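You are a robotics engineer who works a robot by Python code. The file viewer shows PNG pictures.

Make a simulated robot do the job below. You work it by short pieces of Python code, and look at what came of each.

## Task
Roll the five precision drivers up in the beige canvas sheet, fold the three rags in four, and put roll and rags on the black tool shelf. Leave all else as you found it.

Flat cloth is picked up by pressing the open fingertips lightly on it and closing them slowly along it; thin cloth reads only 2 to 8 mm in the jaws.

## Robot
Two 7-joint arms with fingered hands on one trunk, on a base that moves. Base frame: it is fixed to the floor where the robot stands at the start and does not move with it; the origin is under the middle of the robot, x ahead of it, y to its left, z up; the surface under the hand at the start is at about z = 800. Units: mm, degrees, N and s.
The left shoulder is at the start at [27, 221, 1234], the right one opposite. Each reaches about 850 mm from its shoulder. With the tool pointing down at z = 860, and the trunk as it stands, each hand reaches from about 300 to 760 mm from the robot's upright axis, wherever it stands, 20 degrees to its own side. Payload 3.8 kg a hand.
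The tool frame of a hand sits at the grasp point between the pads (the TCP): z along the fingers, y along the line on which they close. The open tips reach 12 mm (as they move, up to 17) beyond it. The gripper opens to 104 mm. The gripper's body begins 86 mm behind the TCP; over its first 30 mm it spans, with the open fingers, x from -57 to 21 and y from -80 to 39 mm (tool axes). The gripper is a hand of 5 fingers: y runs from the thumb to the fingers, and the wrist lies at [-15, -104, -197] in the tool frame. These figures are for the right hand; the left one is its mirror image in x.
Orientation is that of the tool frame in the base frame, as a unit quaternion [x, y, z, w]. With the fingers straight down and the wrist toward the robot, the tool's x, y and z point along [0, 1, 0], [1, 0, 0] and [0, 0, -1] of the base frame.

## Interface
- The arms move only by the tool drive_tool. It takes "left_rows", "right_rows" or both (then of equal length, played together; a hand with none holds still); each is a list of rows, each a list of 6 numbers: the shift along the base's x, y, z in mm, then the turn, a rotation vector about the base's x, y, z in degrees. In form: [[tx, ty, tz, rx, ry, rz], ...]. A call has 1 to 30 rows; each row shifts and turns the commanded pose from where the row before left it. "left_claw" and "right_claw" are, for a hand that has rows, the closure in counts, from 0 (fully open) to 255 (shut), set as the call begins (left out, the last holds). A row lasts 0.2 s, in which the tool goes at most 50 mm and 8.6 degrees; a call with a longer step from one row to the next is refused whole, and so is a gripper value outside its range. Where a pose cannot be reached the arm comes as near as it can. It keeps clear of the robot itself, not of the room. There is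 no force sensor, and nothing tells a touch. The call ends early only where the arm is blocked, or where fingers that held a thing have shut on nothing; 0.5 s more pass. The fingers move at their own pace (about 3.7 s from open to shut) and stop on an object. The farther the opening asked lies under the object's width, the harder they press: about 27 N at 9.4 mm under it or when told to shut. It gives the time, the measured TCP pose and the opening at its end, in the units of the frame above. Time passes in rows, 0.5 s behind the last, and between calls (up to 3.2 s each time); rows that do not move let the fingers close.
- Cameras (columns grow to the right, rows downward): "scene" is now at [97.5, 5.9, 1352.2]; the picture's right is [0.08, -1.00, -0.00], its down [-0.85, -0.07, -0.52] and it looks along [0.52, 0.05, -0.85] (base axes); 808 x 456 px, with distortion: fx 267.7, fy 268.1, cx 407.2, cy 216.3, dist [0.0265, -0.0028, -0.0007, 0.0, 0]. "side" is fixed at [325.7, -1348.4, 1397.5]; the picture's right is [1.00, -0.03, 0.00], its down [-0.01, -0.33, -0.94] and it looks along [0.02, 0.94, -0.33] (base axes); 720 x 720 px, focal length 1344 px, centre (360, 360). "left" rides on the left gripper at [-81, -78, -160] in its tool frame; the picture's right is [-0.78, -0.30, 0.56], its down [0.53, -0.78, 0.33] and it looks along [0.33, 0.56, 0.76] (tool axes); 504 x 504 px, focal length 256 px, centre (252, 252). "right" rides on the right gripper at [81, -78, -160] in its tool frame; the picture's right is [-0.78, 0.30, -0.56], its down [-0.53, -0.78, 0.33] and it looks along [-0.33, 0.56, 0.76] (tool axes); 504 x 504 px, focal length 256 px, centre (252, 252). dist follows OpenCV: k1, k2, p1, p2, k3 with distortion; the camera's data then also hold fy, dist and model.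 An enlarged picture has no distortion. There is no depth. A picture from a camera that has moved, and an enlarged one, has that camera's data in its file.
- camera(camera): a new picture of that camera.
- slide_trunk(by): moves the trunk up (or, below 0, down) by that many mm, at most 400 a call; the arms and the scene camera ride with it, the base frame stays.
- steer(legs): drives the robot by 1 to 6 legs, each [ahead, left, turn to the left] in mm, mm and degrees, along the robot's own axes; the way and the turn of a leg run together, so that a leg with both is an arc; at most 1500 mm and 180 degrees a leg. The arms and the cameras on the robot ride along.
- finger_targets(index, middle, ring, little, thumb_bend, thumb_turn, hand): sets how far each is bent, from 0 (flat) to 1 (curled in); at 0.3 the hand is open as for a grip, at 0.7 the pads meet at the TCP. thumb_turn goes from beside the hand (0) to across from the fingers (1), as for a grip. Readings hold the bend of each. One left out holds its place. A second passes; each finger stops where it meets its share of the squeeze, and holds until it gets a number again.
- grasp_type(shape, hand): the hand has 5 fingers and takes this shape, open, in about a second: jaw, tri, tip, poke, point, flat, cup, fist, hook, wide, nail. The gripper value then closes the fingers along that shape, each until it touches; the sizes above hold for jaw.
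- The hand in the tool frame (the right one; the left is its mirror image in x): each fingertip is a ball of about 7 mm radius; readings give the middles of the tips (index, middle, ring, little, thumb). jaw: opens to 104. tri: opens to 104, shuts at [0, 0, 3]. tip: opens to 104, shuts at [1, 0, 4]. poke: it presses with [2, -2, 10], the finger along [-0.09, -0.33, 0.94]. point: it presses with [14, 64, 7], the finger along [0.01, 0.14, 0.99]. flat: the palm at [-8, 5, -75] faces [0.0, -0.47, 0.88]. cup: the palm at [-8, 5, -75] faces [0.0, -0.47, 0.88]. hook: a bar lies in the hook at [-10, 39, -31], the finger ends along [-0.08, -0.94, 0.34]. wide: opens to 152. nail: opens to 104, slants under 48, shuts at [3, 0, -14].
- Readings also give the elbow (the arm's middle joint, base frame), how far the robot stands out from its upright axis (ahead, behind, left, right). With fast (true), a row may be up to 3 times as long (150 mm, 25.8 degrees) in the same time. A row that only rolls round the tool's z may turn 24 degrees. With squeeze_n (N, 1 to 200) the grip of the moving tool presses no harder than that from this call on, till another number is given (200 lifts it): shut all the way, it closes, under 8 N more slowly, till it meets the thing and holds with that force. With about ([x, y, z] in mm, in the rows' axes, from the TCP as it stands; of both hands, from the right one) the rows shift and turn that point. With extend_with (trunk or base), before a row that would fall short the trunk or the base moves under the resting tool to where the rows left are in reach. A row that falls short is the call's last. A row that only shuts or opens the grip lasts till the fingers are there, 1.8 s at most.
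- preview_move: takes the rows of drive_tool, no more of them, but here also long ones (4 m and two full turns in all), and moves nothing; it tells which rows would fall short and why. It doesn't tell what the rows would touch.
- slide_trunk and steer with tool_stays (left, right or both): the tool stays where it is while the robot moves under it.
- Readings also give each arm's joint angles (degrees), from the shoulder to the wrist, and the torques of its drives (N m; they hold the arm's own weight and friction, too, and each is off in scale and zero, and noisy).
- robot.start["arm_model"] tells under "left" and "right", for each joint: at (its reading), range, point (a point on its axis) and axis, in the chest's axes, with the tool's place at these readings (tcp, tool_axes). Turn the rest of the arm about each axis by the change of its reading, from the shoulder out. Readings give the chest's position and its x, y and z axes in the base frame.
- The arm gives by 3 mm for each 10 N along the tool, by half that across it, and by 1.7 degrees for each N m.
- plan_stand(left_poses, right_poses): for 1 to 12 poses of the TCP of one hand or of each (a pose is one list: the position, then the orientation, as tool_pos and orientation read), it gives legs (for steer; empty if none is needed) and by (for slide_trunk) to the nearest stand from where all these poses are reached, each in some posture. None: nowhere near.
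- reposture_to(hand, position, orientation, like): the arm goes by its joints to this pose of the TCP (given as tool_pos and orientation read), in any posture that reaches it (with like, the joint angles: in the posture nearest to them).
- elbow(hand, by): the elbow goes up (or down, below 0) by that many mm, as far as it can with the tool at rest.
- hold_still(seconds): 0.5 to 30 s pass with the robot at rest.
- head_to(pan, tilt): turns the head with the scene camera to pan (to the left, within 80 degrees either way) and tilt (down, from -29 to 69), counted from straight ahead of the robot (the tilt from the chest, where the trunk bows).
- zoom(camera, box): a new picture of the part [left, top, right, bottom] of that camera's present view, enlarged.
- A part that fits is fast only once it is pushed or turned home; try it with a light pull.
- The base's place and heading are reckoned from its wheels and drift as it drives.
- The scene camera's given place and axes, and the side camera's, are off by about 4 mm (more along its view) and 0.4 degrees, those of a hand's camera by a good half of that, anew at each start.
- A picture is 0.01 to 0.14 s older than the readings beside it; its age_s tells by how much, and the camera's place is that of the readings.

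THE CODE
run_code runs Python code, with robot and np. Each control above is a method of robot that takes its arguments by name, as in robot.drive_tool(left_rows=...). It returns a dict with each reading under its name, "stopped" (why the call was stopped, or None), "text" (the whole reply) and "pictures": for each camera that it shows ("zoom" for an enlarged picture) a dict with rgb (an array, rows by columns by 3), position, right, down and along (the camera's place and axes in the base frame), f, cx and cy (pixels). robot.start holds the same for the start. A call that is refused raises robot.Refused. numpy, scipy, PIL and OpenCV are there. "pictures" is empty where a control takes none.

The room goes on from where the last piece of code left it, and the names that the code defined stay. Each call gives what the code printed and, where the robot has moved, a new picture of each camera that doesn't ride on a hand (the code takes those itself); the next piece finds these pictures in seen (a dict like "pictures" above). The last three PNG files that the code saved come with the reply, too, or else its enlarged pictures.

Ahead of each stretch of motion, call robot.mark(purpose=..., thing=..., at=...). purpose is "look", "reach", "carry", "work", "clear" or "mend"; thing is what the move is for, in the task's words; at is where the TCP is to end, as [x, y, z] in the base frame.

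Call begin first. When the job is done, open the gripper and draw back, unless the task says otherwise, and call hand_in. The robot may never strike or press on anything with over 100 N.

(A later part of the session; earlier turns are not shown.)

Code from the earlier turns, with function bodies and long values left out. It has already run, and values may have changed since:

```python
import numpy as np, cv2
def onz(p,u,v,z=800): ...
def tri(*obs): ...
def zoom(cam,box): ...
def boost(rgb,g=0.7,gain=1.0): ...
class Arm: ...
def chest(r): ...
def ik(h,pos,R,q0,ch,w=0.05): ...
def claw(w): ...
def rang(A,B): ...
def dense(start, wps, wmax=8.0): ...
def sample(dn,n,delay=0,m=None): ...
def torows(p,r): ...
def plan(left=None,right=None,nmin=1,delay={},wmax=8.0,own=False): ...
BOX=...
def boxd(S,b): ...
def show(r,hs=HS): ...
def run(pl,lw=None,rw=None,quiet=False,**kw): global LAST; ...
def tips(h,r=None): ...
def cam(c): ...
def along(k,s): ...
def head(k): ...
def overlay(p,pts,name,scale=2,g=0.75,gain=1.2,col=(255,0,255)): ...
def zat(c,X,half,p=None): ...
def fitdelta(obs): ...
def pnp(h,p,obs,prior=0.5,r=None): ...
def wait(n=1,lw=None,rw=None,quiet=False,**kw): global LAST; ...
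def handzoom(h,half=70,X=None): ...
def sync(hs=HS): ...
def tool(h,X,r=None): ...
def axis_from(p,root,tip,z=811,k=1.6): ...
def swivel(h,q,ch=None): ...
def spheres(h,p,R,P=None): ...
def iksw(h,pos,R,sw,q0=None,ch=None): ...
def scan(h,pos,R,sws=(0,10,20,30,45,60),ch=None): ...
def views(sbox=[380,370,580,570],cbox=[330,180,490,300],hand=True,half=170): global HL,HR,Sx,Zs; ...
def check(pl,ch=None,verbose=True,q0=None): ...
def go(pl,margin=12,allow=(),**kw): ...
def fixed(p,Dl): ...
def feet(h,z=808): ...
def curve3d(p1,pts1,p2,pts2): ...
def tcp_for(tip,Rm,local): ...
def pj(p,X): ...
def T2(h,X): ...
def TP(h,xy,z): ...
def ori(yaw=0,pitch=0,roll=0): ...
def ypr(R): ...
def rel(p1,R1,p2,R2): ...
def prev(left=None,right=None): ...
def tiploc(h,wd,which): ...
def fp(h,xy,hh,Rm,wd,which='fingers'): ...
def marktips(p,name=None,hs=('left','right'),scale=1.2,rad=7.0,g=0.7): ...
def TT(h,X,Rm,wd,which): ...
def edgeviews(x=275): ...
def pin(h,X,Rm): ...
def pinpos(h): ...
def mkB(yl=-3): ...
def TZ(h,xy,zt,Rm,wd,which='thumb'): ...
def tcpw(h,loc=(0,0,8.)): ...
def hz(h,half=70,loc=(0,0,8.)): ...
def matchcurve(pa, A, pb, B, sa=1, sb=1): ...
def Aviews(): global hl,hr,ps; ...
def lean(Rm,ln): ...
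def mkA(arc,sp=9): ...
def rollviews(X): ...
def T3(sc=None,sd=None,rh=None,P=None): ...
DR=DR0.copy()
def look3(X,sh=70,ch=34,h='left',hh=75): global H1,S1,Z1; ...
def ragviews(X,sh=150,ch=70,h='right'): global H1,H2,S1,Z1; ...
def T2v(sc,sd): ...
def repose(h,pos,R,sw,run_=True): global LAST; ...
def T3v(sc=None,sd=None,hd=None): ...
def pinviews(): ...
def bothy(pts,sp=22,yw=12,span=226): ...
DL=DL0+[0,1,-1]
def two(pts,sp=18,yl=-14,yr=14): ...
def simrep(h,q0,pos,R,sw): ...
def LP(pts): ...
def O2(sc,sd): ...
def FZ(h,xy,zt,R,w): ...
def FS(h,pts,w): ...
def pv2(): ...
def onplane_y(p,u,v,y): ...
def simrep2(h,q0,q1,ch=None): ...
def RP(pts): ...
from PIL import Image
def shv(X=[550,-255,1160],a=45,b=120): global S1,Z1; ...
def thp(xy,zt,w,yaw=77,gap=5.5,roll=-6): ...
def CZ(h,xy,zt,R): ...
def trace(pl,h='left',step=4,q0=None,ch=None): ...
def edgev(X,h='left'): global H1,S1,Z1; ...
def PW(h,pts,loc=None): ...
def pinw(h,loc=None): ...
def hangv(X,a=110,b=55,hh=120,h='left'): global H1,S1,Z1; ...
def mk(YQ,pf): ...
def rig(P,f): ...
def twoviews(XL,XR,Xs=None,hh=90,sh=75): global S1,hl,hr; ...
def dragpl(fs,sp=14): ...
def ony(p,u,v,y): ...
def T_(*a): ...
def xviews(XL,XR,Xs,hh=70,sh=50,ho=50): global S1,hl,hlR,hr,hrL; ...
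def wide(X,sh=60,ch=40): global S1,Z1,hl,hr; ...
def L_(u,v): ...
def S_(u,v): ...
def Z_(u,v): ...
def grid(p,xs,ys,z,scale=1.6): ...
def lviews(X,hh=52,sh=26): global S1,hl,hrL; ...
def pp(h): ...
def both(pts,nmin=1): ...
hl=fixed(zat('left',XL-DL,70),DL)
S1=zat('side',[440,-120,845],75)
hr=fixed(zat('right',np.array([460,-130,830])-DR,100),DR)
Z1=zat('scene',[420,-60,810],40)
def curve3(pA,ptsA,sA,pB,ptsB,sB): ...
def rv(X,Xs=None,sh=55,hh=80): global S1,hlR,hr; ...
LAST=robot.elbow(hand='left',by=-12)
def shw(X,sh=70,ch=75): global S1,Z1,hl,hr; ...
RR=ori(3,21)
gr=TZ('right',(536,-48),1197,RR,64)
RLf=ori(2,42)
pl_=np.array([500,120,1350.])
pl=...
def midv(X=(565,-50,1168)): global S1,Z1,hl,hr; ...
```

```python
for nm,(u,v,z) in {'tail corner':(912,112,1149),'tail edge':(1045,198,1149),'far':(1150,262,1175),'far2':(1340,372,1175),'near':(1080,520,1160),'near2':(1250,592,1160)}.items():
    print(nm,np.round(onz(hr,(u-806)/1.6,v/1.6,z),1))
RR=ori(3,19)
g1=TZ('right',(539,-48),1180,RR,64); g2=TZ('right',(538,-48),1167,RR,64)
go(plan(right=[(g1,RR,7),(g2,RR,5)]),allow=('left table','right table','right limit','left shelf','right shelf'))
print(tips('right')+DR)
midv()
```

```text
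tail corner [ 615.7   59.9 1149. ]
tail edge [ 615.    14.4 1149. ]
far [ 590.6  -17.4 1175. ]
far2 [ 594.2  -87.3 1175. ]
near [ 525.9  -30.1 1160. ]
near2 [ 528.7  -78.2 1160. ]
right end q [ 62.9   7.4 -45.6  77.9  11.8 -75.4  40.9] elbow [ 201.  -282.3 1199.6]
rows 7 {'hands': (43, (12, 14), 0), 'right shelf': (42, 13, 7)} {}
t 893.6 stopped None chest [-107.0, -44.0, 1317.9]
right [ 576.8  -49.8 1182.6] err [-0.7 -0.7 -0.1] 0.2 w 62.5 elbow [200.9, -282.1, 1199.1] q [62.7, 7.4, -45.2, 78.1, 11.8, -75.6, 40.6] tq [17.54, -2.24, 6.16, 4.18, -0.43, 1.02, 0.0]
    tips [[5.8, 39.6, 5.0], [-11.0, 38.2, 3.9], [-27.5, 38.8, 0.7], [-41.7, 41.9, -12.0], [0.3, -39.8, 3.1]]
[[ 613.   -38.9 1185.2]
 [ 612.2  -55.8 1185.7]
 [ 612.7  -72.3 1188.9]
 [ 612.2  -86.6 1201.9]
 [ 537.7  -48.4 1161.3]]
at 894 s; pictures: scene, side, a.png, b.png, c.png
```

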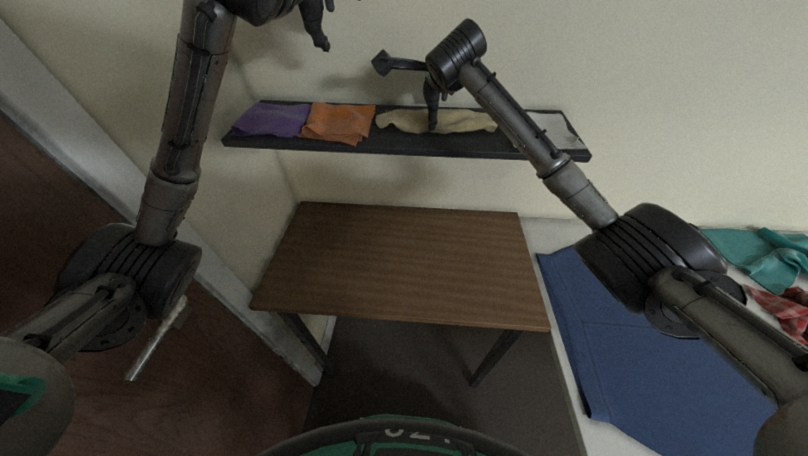

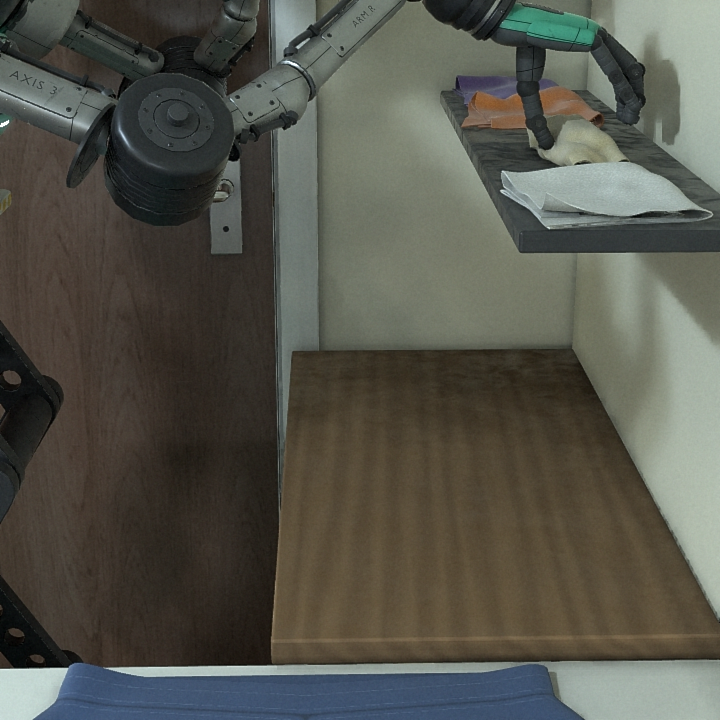

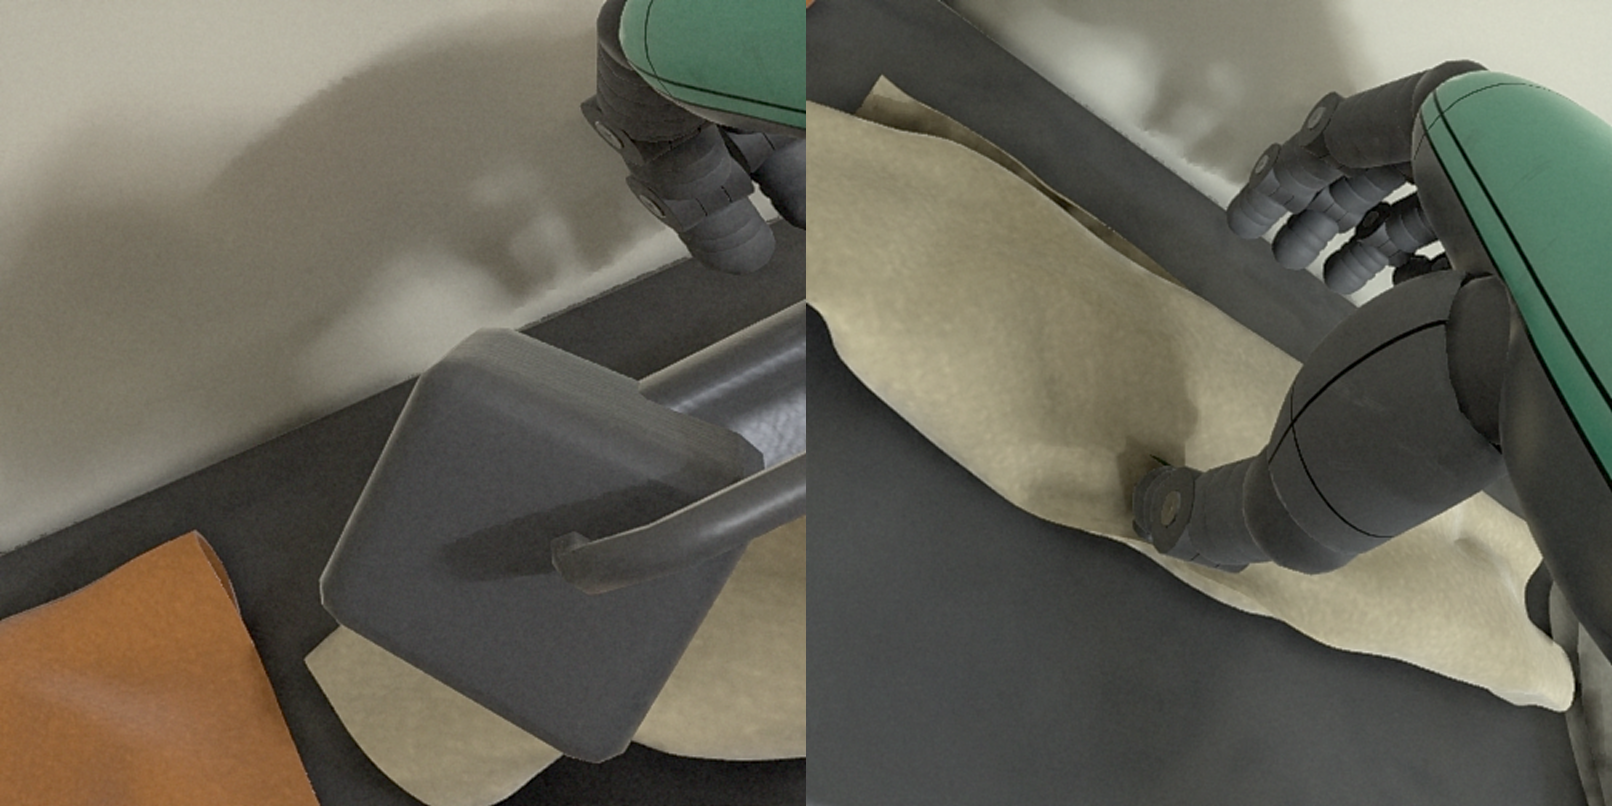

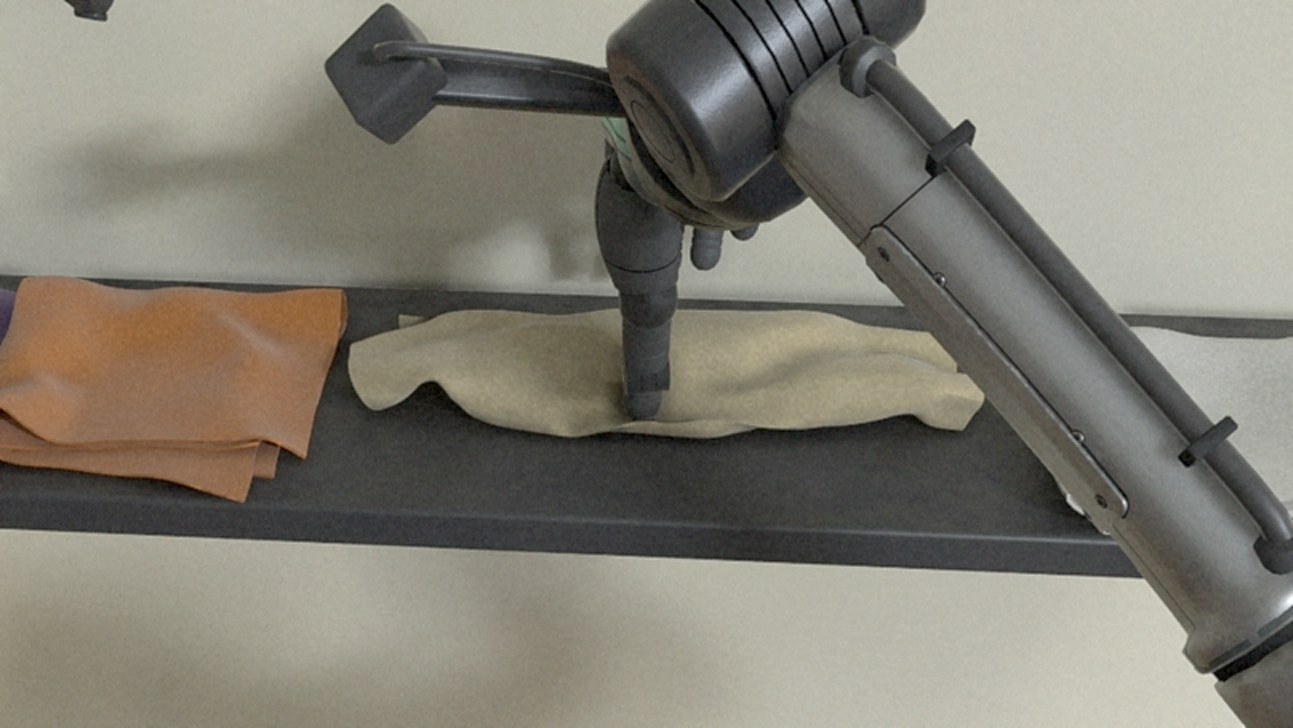

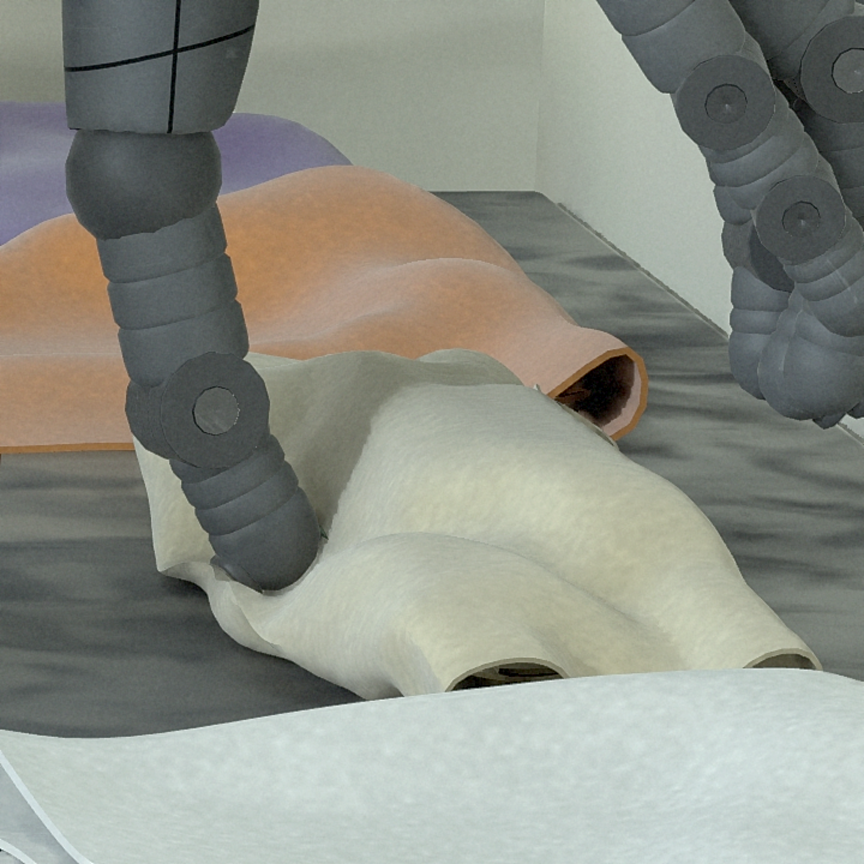

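```python
c,A=chest(LAST)
for X,pt in (((540,-50,1183),-22),((553,-50,1183),-22),((553,-50,1183),-28),((540,-50,1183),-32),((568,-50,1183),-22)):
  for dx,dz in ((0,0),(0,65),(60,0),(60,65)):
    R_=ori(3,pt); p=tcp_for(T2('right',X),R_,[0,0,3])
    q,e,er,P=ik('right',p,R_,np.array(LAST['right_joint angles']),(c+[dx,0,dz],A))
    S=spheres('right',p,R_,P)
    print(X,pt,dx,dz,np.round(q),round(e,1),np.round(P[3]),'wall',round(boxd(S,BOX['back'])[0]))
for nm,(u,v,z) in {'tail corner':(882,77,1149),'tail edge':(1070,203,1151),'tail edge2':(1175,280,1151),'far':(1300,362,1173),'near':(1030,512,1155),'near2':(1200,590,1153),'speck':(1158,461,1165)}.items():
    print(nm,np.round(onz(hr,(u-806)/1.6,v/1.6,z),1))
h2=fixed(zat('right',np.array([545,-45,1165])-DR,45),DR); marktips(h2,'a.png',hs=(),scale=1.7)
h3=fixed(zat('right',np.array([605,-5,1155])-DR,55),DR); marktips(h3,'b.png',hs=(),scale=1.7);
```

```text
(540, -50, 1183) -22 0 0 [ 94. -15. -31.  13.  28. -89.  18.] 2.0 [ 209. -177. 1357.] wall 42
(540, -50, 1183) -22 0 65 [ 84. -13. -34.  21.  28. -87.  20.] 0.4 [ 215. -186. 1375.] wall 42
(540, -50, 1183) -22 60 0 [  75.   -3.  -36.   58.   32. -109.   31.] 0.0 [ 279. -233. 1262.] wall 42
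(540, -50, 1183) -22 60 65 [  68.   -1.  -38.   61.   30. -104.   32.] 0.0 [ 270. -241. 1289.] wall 42
(553, -50, 1183) -22 0 0 [ 94. -15. -31.  12.  28. -86.  18.] 6.5 [ 209. -176. 1360.] wall 29
(553, -50, 1183) -22 0 65 [ 88. -15. -32.  12.  27. -81.  18.] 4.2 [ 212. -176. 1394.] wall 29
(553, -50, 1183) -22 60 0 [  77.   -5.  -36.   52.   31. -106.   29.] 0.0 [ 280. -225. 1274.] wall 29
(553, -50, 1183) -22 60 65 [  70.   -3.  -38.   55.   30. -101.   30.] 0.0 [ 273. -234. 1301.] wall 29
(553, -50, 1183) -28 0 0 [ 94. -14. -30.  11.  29. -88.  18.] 15.0 [ 210. -178. 1361.] wall 22
(553, -50, 1183) -28 0 65 [ 88. -15. -31.  11.  28. -83.  18.] 12.6 [ 212. -178. 1396.] wall 22
(553, -50, 1183) -28 60 0 [  83.   -9.  -34.   37.   31. -106.   25.] 0.1 [ 280. -205. 1304.] wall 22
(553, -50, 1183) -28 60 65 [  75.   -7.  -36.   42.   31. -102.   26.] 0.1 [ 276. -214. 1327.] wall 22
(540, -50, 1183) -32 0 0 [ 94. -14. -30.  11.  30. -91.  18.] 16.1 [ 209. -178. 1361.] wall 29
(540, -50, 1183) -32 0 65 [ 88. -15. -31.  11.  29. -87.  18.] 13.7 [ 212. -178. 1396.] wall 29
(540, -50, 1183) -32 60 0 [  84.  -10.  -33.   35.   32. -108.   25.] 0.1 [ 279. -201. 1309.] wall 29
(540, -50, 1183) -32 60 65 [  76.   -8.  -35.   40.   31. -104.   26.] 0.1 [ 276. -210. 1330.] wall 29
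(568, -50, 1183) -22 0 0 [ 94. -14. -31.  11.  28. -83.  18.] 11.8 [ 210. -178. 1359.] wall 14
(568, -50, 1183) -22 0 65 [ 88. -15. -32.  11.  27. -79.  18.] 9.5 [ 212. -177. 1395.] wall 14
(568, -50, 1183) -22 60 0 [  81.   -7.  -35.   43.   30. -103.   26.] 0.1 [ 280. -215. 1291.] wall 14
(568, -50, 1183) -22 60 65 [ 73.  -5. -37.  48.  29. -98.  28.] 0.0 [ 275. -223. 1316.] wall 14
tail corner [ 617.7   61.9 1149. ]
tail edge [ 615.9    1.  1151. ]
tail edge2 [ 613.7  -38.2 1151. ]
far [ 590.5  -72.6 1173. ]
near [ 526.4  -21.5 1155. ]
near2 [ 529.9  -66.8 1153. ]
speck [ 545.3  -42.  1165. ]
at 894 s; pictures: a.png, b.png
```

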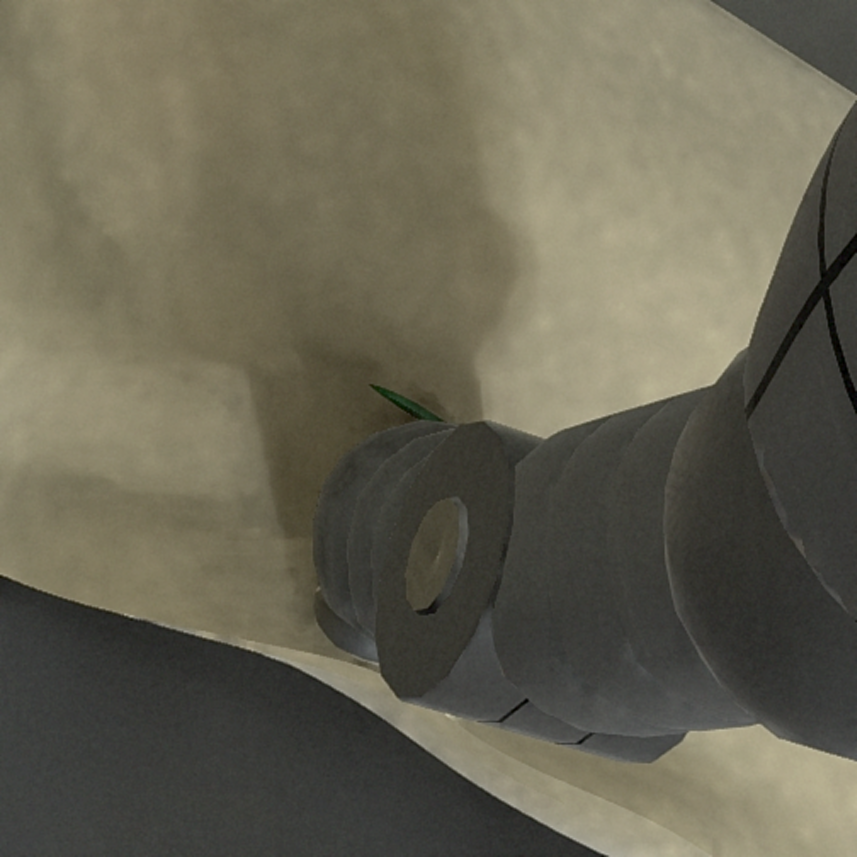

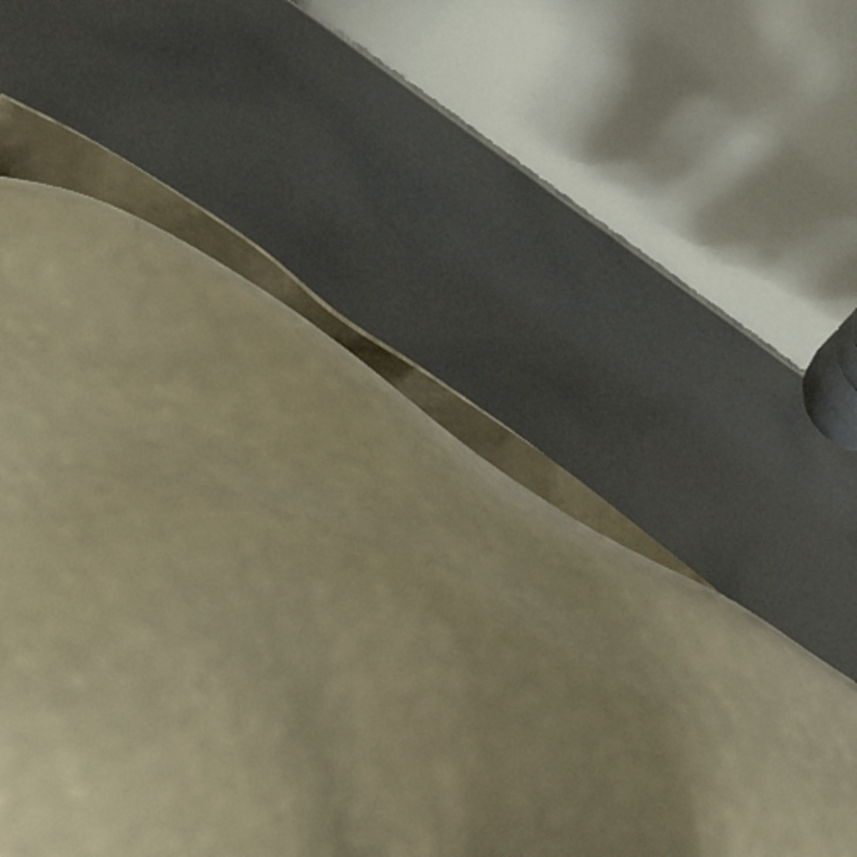

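```python
S2=zat('side',[600,20,1160],28); marktips(S2,'c.png',hs=())
print(tri((hr,(882-806)/1.6,77/1.6),(S1,538/1.2,387/1.2)))
print(tri((hr,(882-806)/1.6,77/1.6),(Z1,399/1.6,316/1.6)))
print(tri((S1,538/1.2,387/1.2),(Z1,399/1.6,316/1.6)))
for z in (1150,1155,1160,1165):
    print(z,np.round(onz(h3,280/1.7,263/1.7,z),1),np.round(onz(h3,520/1.7,437/1.7,z),1),np.round(onz(h3,720/1.7,593/1.7,z),1),np.round(onz(S1,590/1.2,420/1.2,z),1),np.round(onz(S1,615/1.2,445/1.2,z),1))
```

```text
(array([ 601.2,   58.4, 1164.3]), [0.3, 0.3])
(array([ 596.3,   58.2, 1168.4]), [0.8, 0.8])
(array([ 602. ,   59.9, 1165. ]), [0.7, 0.7])
1150 [ 619.2   17.2 1150. ] [ 617.6  -16.1 1150. ] [ 614.6  -46.1 1150. ] [ 621.2  113.6 1150. ] [ 620.6   89.6 1150. ]
1155 [ 613.6   17.4 1155. ] [ 612.1  -14.7 1155. ] [ 609.2  -43.8 1155. ] [ 615.2   84.  1155. ] [ 614.7   60.6 1155. ]
1160 [ 608.    17.7 1160. ] [ 606.5  -13.3 1160. ] [ 603.7  -41.5 1160. ] [ 609.2   54.5 1160. ] [ 608.7   31.5 1160. ]
1165 [ 602.4   18.  1165. ] [ 601.  -12. 1165.] [ 598.3  -39.2 1165. ] [ 603.3   25.  1165. ] [ 602.8    2.5 1165. ]
at 894 s; pictures: c.png
```

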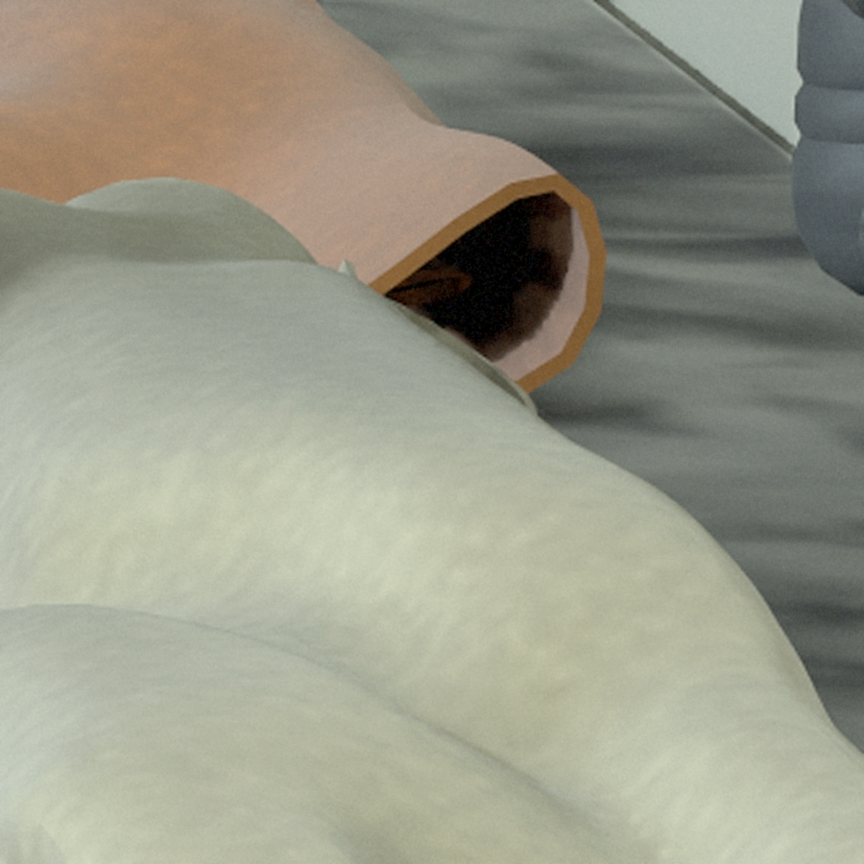

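```python
RR=ori(3,19)
g1=TZ('right',(537,-48),1180,RR,64); g2=TZ('right',(524,-48),1196,RR,64)
go(plan(right=[(g1,RR,7),(g2,RR,10)]),allow=('left table','right table','right limit','left shelf','right shelf'))
print(tips('right')+DR)
midv()
```

```text
right end q [ 64.4   7.6 -44.3  81.4  12.8 -80.1  40.2] elbow [ 203.6 -283.5 1206.8]
rows 5 {'hands': (42, (12, 14), 5)} {}
t 895.6 stopped None chest [-106.7, -44.1, 1317.9]
right [ 562.9  -49.7 1211.5] err [-0.6 -0.6 -0.2] 0.1 w 62.7 elbow [204.1, -284.1, 1205.1] q [64.1, 7.6, -44.0, 81.9, 12.6, -80.3, 40.0] tq [18.06, -2.54, 6.65, 5.1, -0.4, 0.82, 0.01]
    tips [[5.8, 39.6, 5.0], [-11.0, 38.2, 3.9], [-27.5, 38.8, 0.7], [-41.7, 41.9, -12.0], [0.3, -39.5, 3.1]]
[[ 599.1  -38.8 1214.1]
 [ 598.3  -55.7 1214.7]
 [ 598.7  -72.2 1217.9]
 [ 598.3  -86.5 1230.9]
 [ 524.1  -48.3 1190.2]]
at 896 s; pictures: scene, side, a.png, b.png, c.png
```

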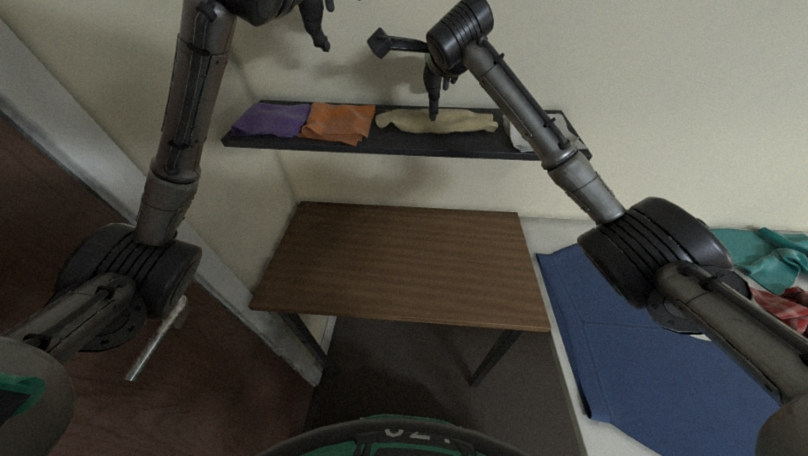

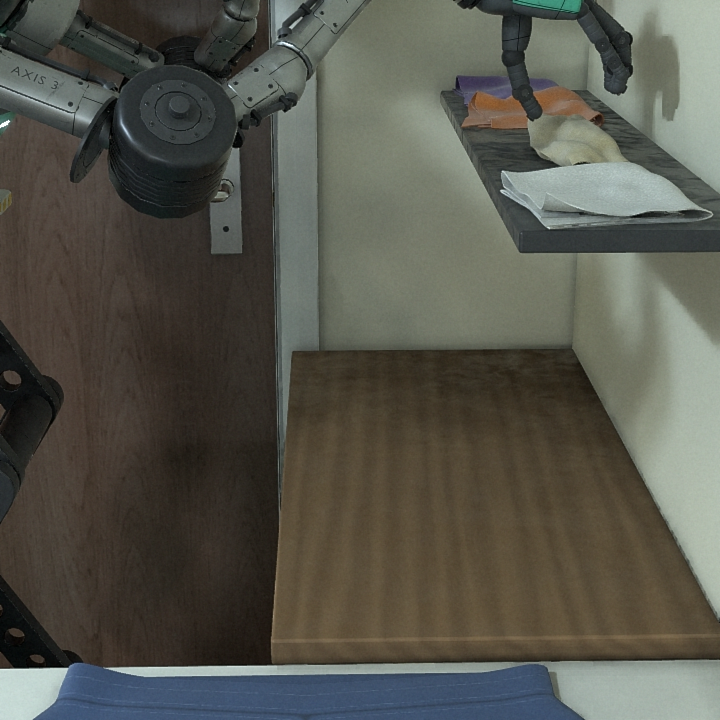

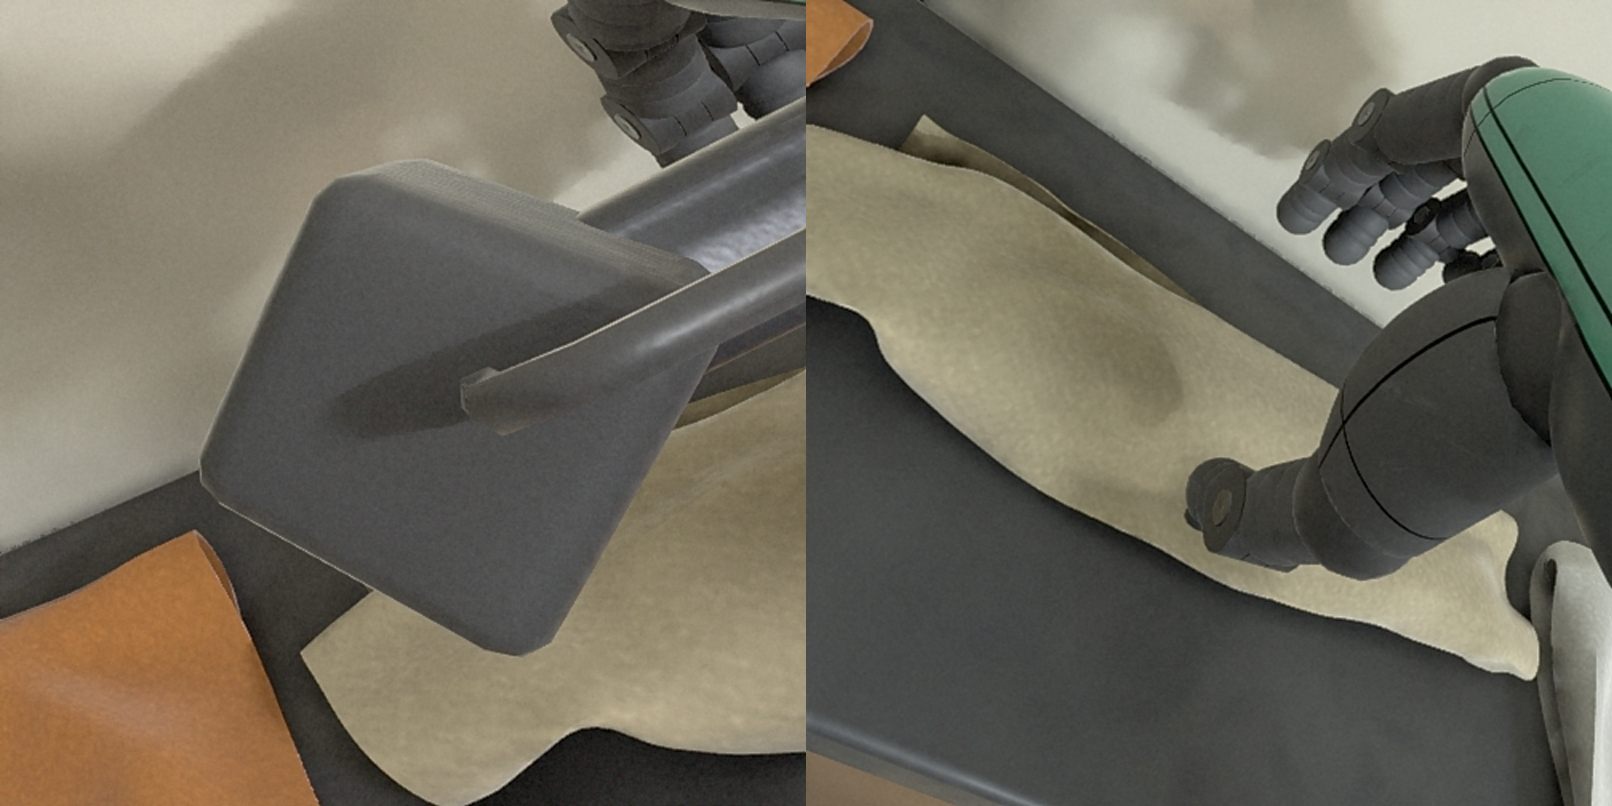

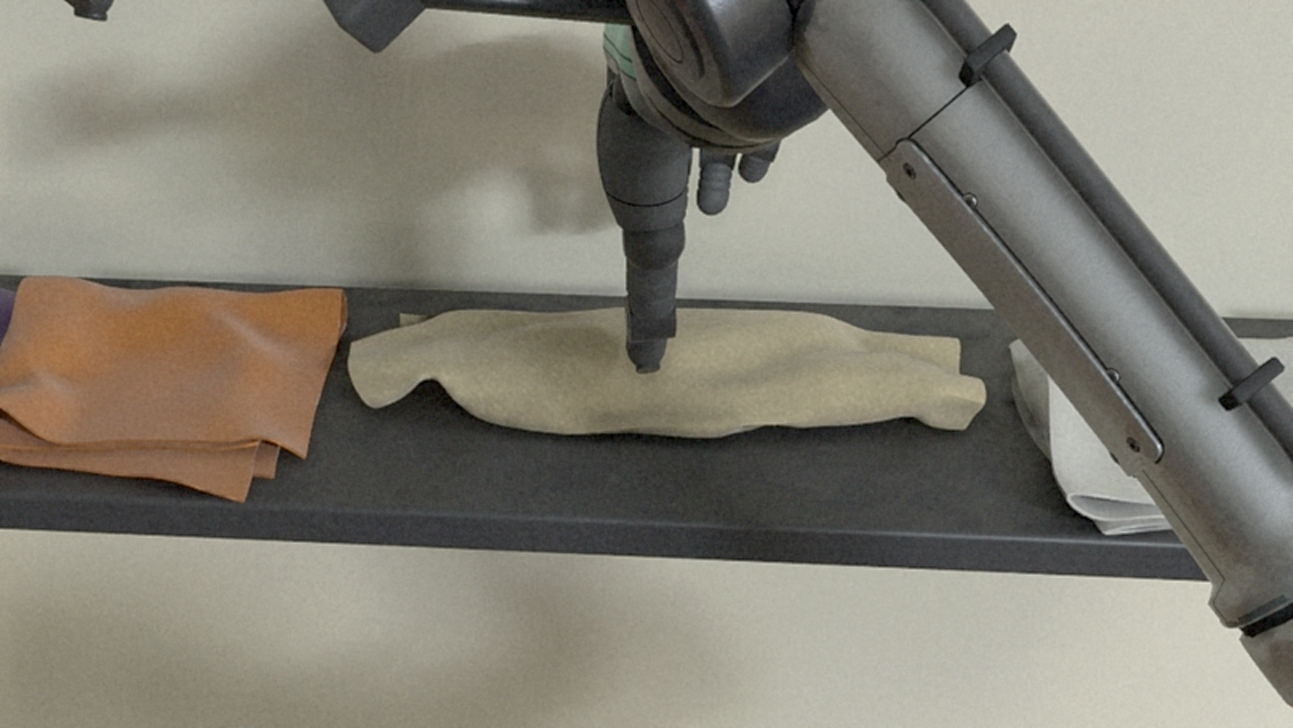

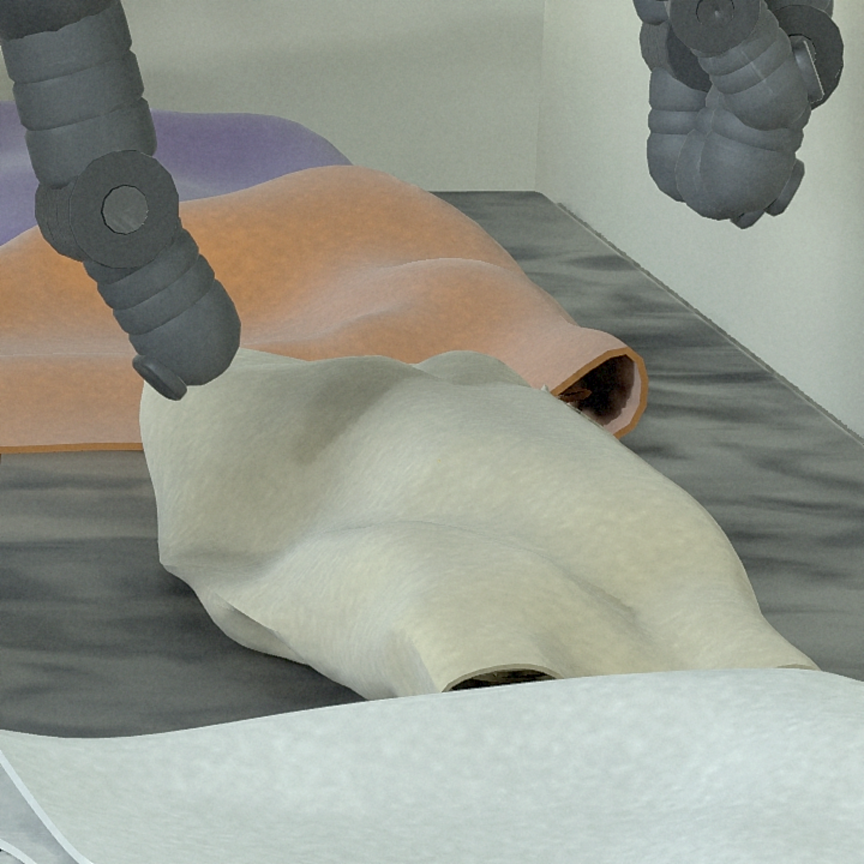

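```python
robot.mark(purpose='work',thing='roll of canvas with the drivers',at=[570,-48,1173])
R1=ori(3,12);R2=ori(3,6)
g1=TZ('right',(514,-45),1186,R1,84); g2=TZ('right',(514,-45),1165,R2,84)
go(plan(right=[(g1,R1,6),(g2,R2,6)]),rw=84,allow=('left table','right table','right limit','left shelf','right shelf'))
print(tips('right')+DR)
midv()
```

```text
right end q [ 67.7   2.3 -42.5  67.6  19.3 -83.3  35.3] elbow [ 210.6 -257.6 1223.1]
rows 8 {'hands': (38, (12, 14), 3), 'right shelf': (39, 13, 8)} {}
t 897.7 stopped None chest [-106.5, -44.0, 1318.0]
right [ 565.1  -45.4 1172.5] err [-0.9  0.  -0.5] 0.4 w 82.8 elbow [210.2, -258.1, 1222.1] q [67.5, 2.4, -42.2, 68.0, 19.5, -83.6, 35.0] tq [18.0, -2.13, 5.54, 4.84, -0.39, 0.92, 0.09]
    tips [[6.2, 48.7, 4.3], [-11.1, 49.4, 4.0], [-27.9, 49.4, 1.0], [-42.1, 49.3, -14.9], [-0.3, -49.9, 3.0]]
[[ 611.1  -33.4 1167.6]
 [ 612.7  -50.7 1167.9]
 [ 613.4  -67.5 1170.8]
 [ 612.5  -81.8 1186.6]
 [ 513.3  -45.5 1159.1]]
at 898 s; pictures: scene, side, a.png, b.png, c.png
```

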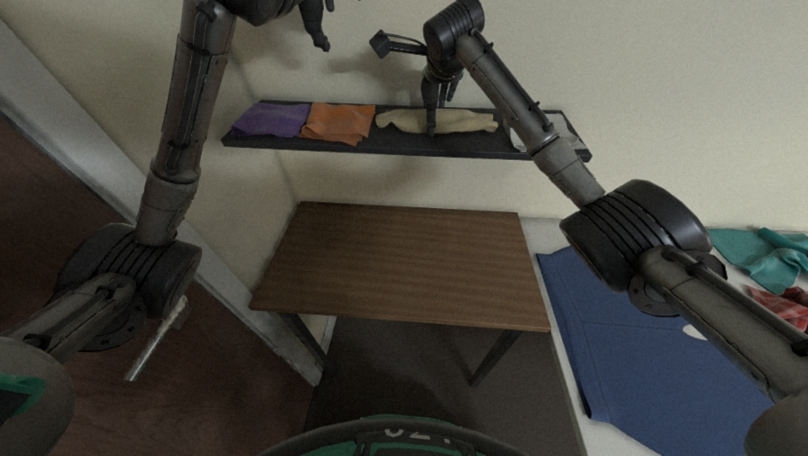

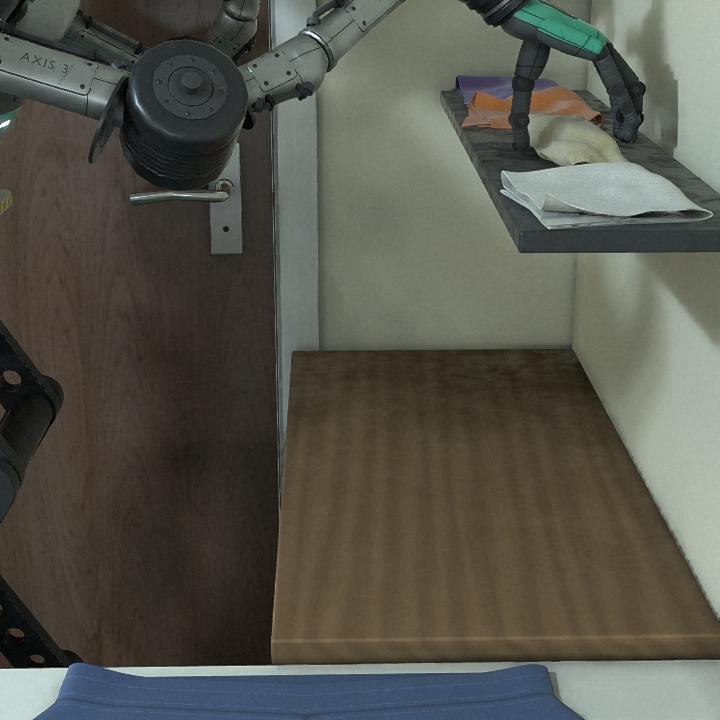

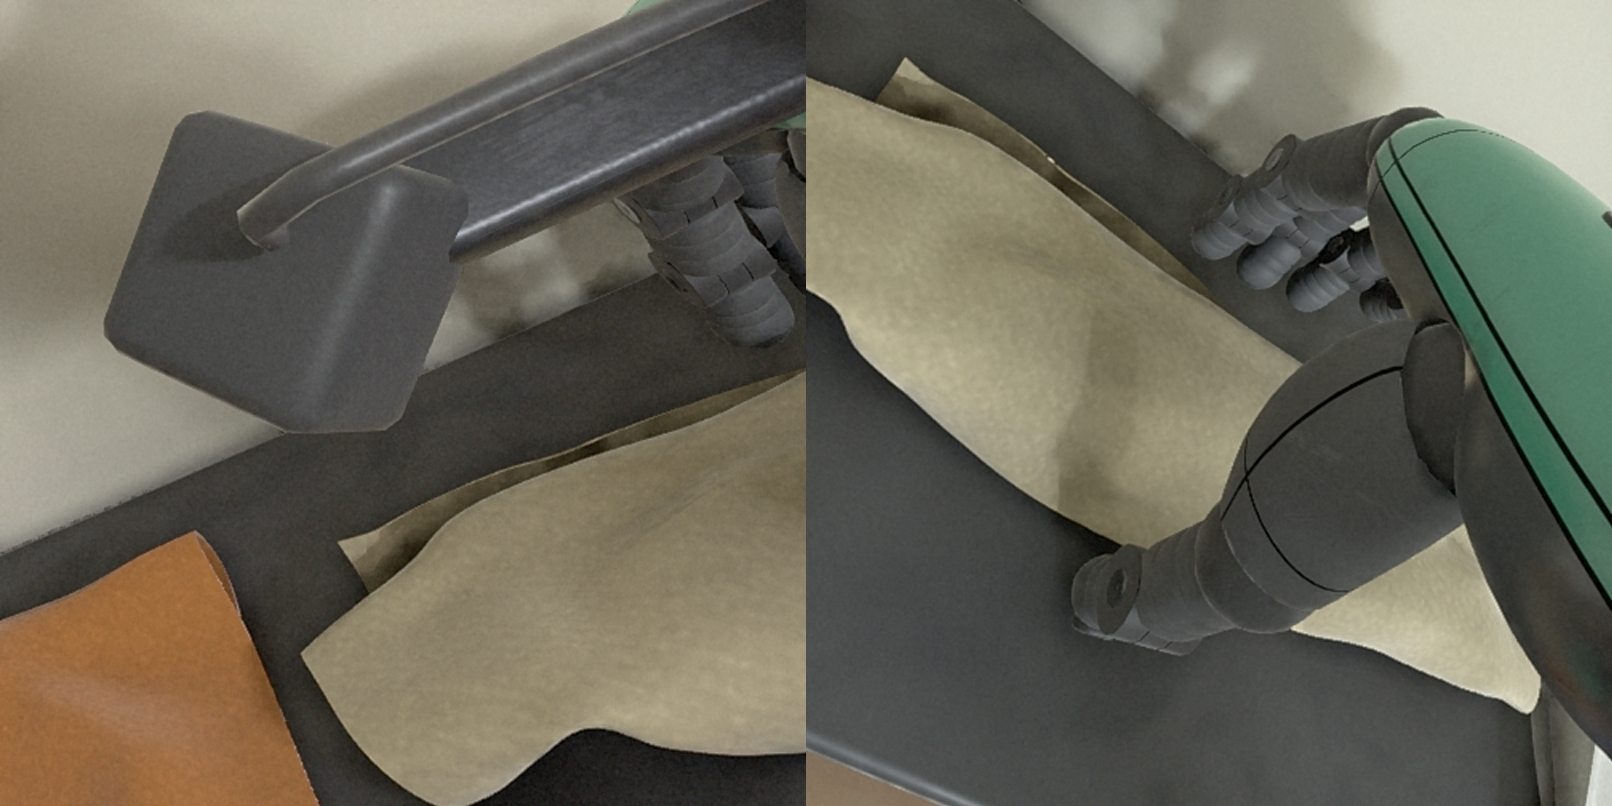

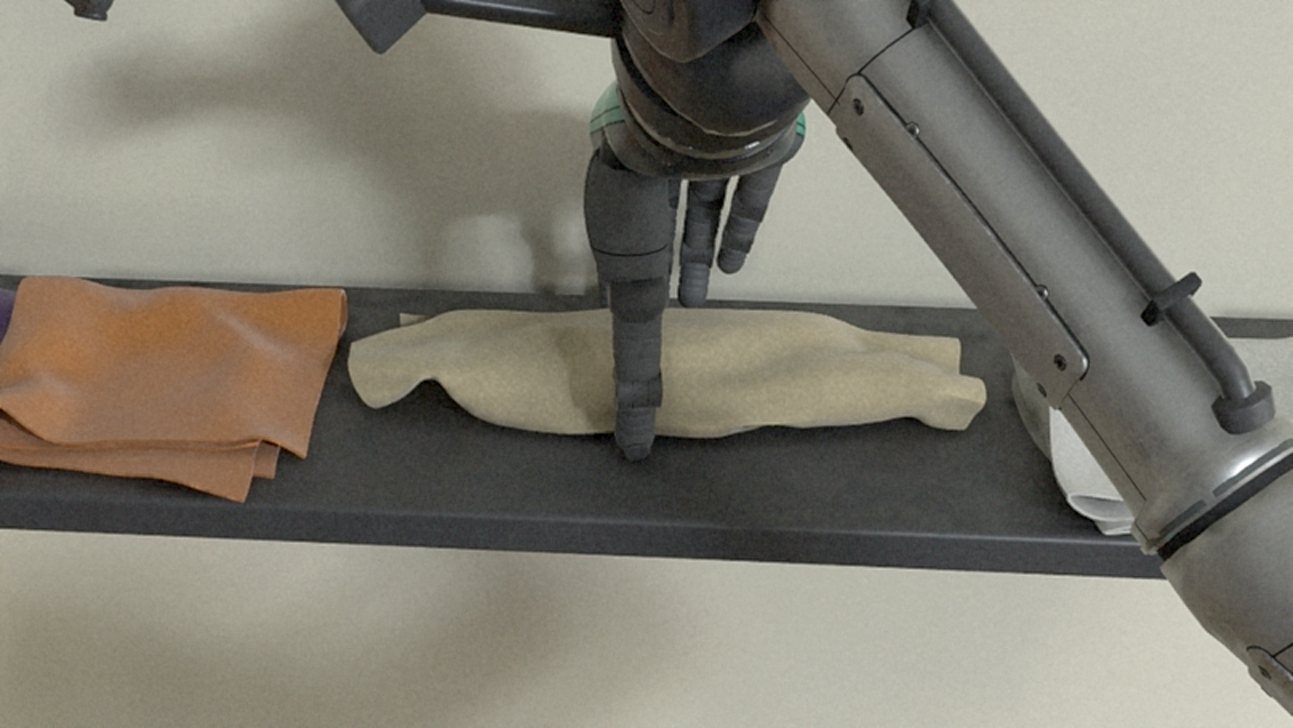

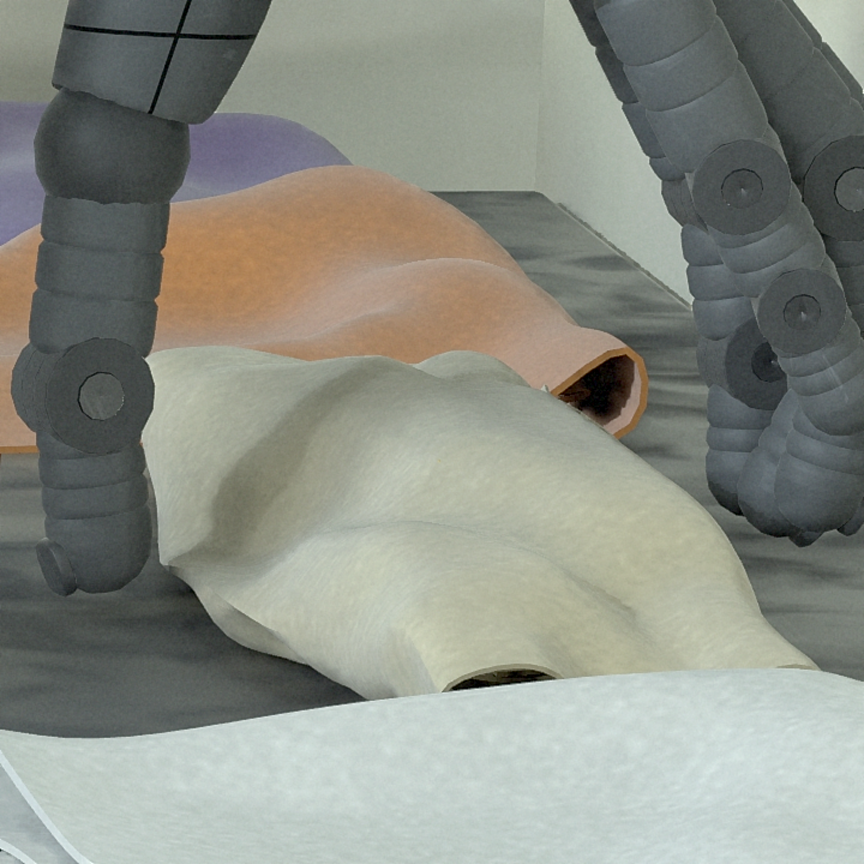

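```python
R2=ori(3,1)
g2=TZ('right',(537,-45),1168,R2,50)
go(plan(right=[(g2,R2,2)],nmin=7),rw=50,squeeze_n=5,allow=('left table','right table','right limit','left shelf','right shelf'))
print(tips('right')+DR)
midv()
```

```text
right end q [ 71.6  -0.7 -41.1  58.3  22.1 -84.   32.1] elbow [ 215.9 -242.4 1243.1]
rows 7 {'hands': (45, (13, 14), 4), 'right shelf': (37, 0, 7), 'right back': (35, 4, 7)} {}
t 899.5 stopped None chest [-106.7, -44.0, 1317.9]
right [ 571.5  -46.9 1171.1] err [-1.  -0.6 -0.3] 0.4 w 42.9 elbow [215.8, -242.9, 1242.1] q [71.5, -0.6, -41.0, 58.8, 22.1, -84.2, 31.8] tq [17.91, -1.2, 4.86, 5.66, -0.23, 0.69, 0.08]
    tips [[5.6, 28.5, 3.7], [-11.4, 28.7, 3.3], [-27.1, 25.2, 0.0], [-42.5, 26.7, -11.7], [0.5, -29.9, 2.0]]
[[ 597.2  -36.7 1162.3]
 [ 598.4  -53.6 1162.8]
 [ 595.7  -69.5 1166. ]
 [ 597.9  -84.8 1177.8]
 [ 539.2  -45.1 1163.1]]
at 899 s; pictures: scene, side, a.png, b.png, c.png
```

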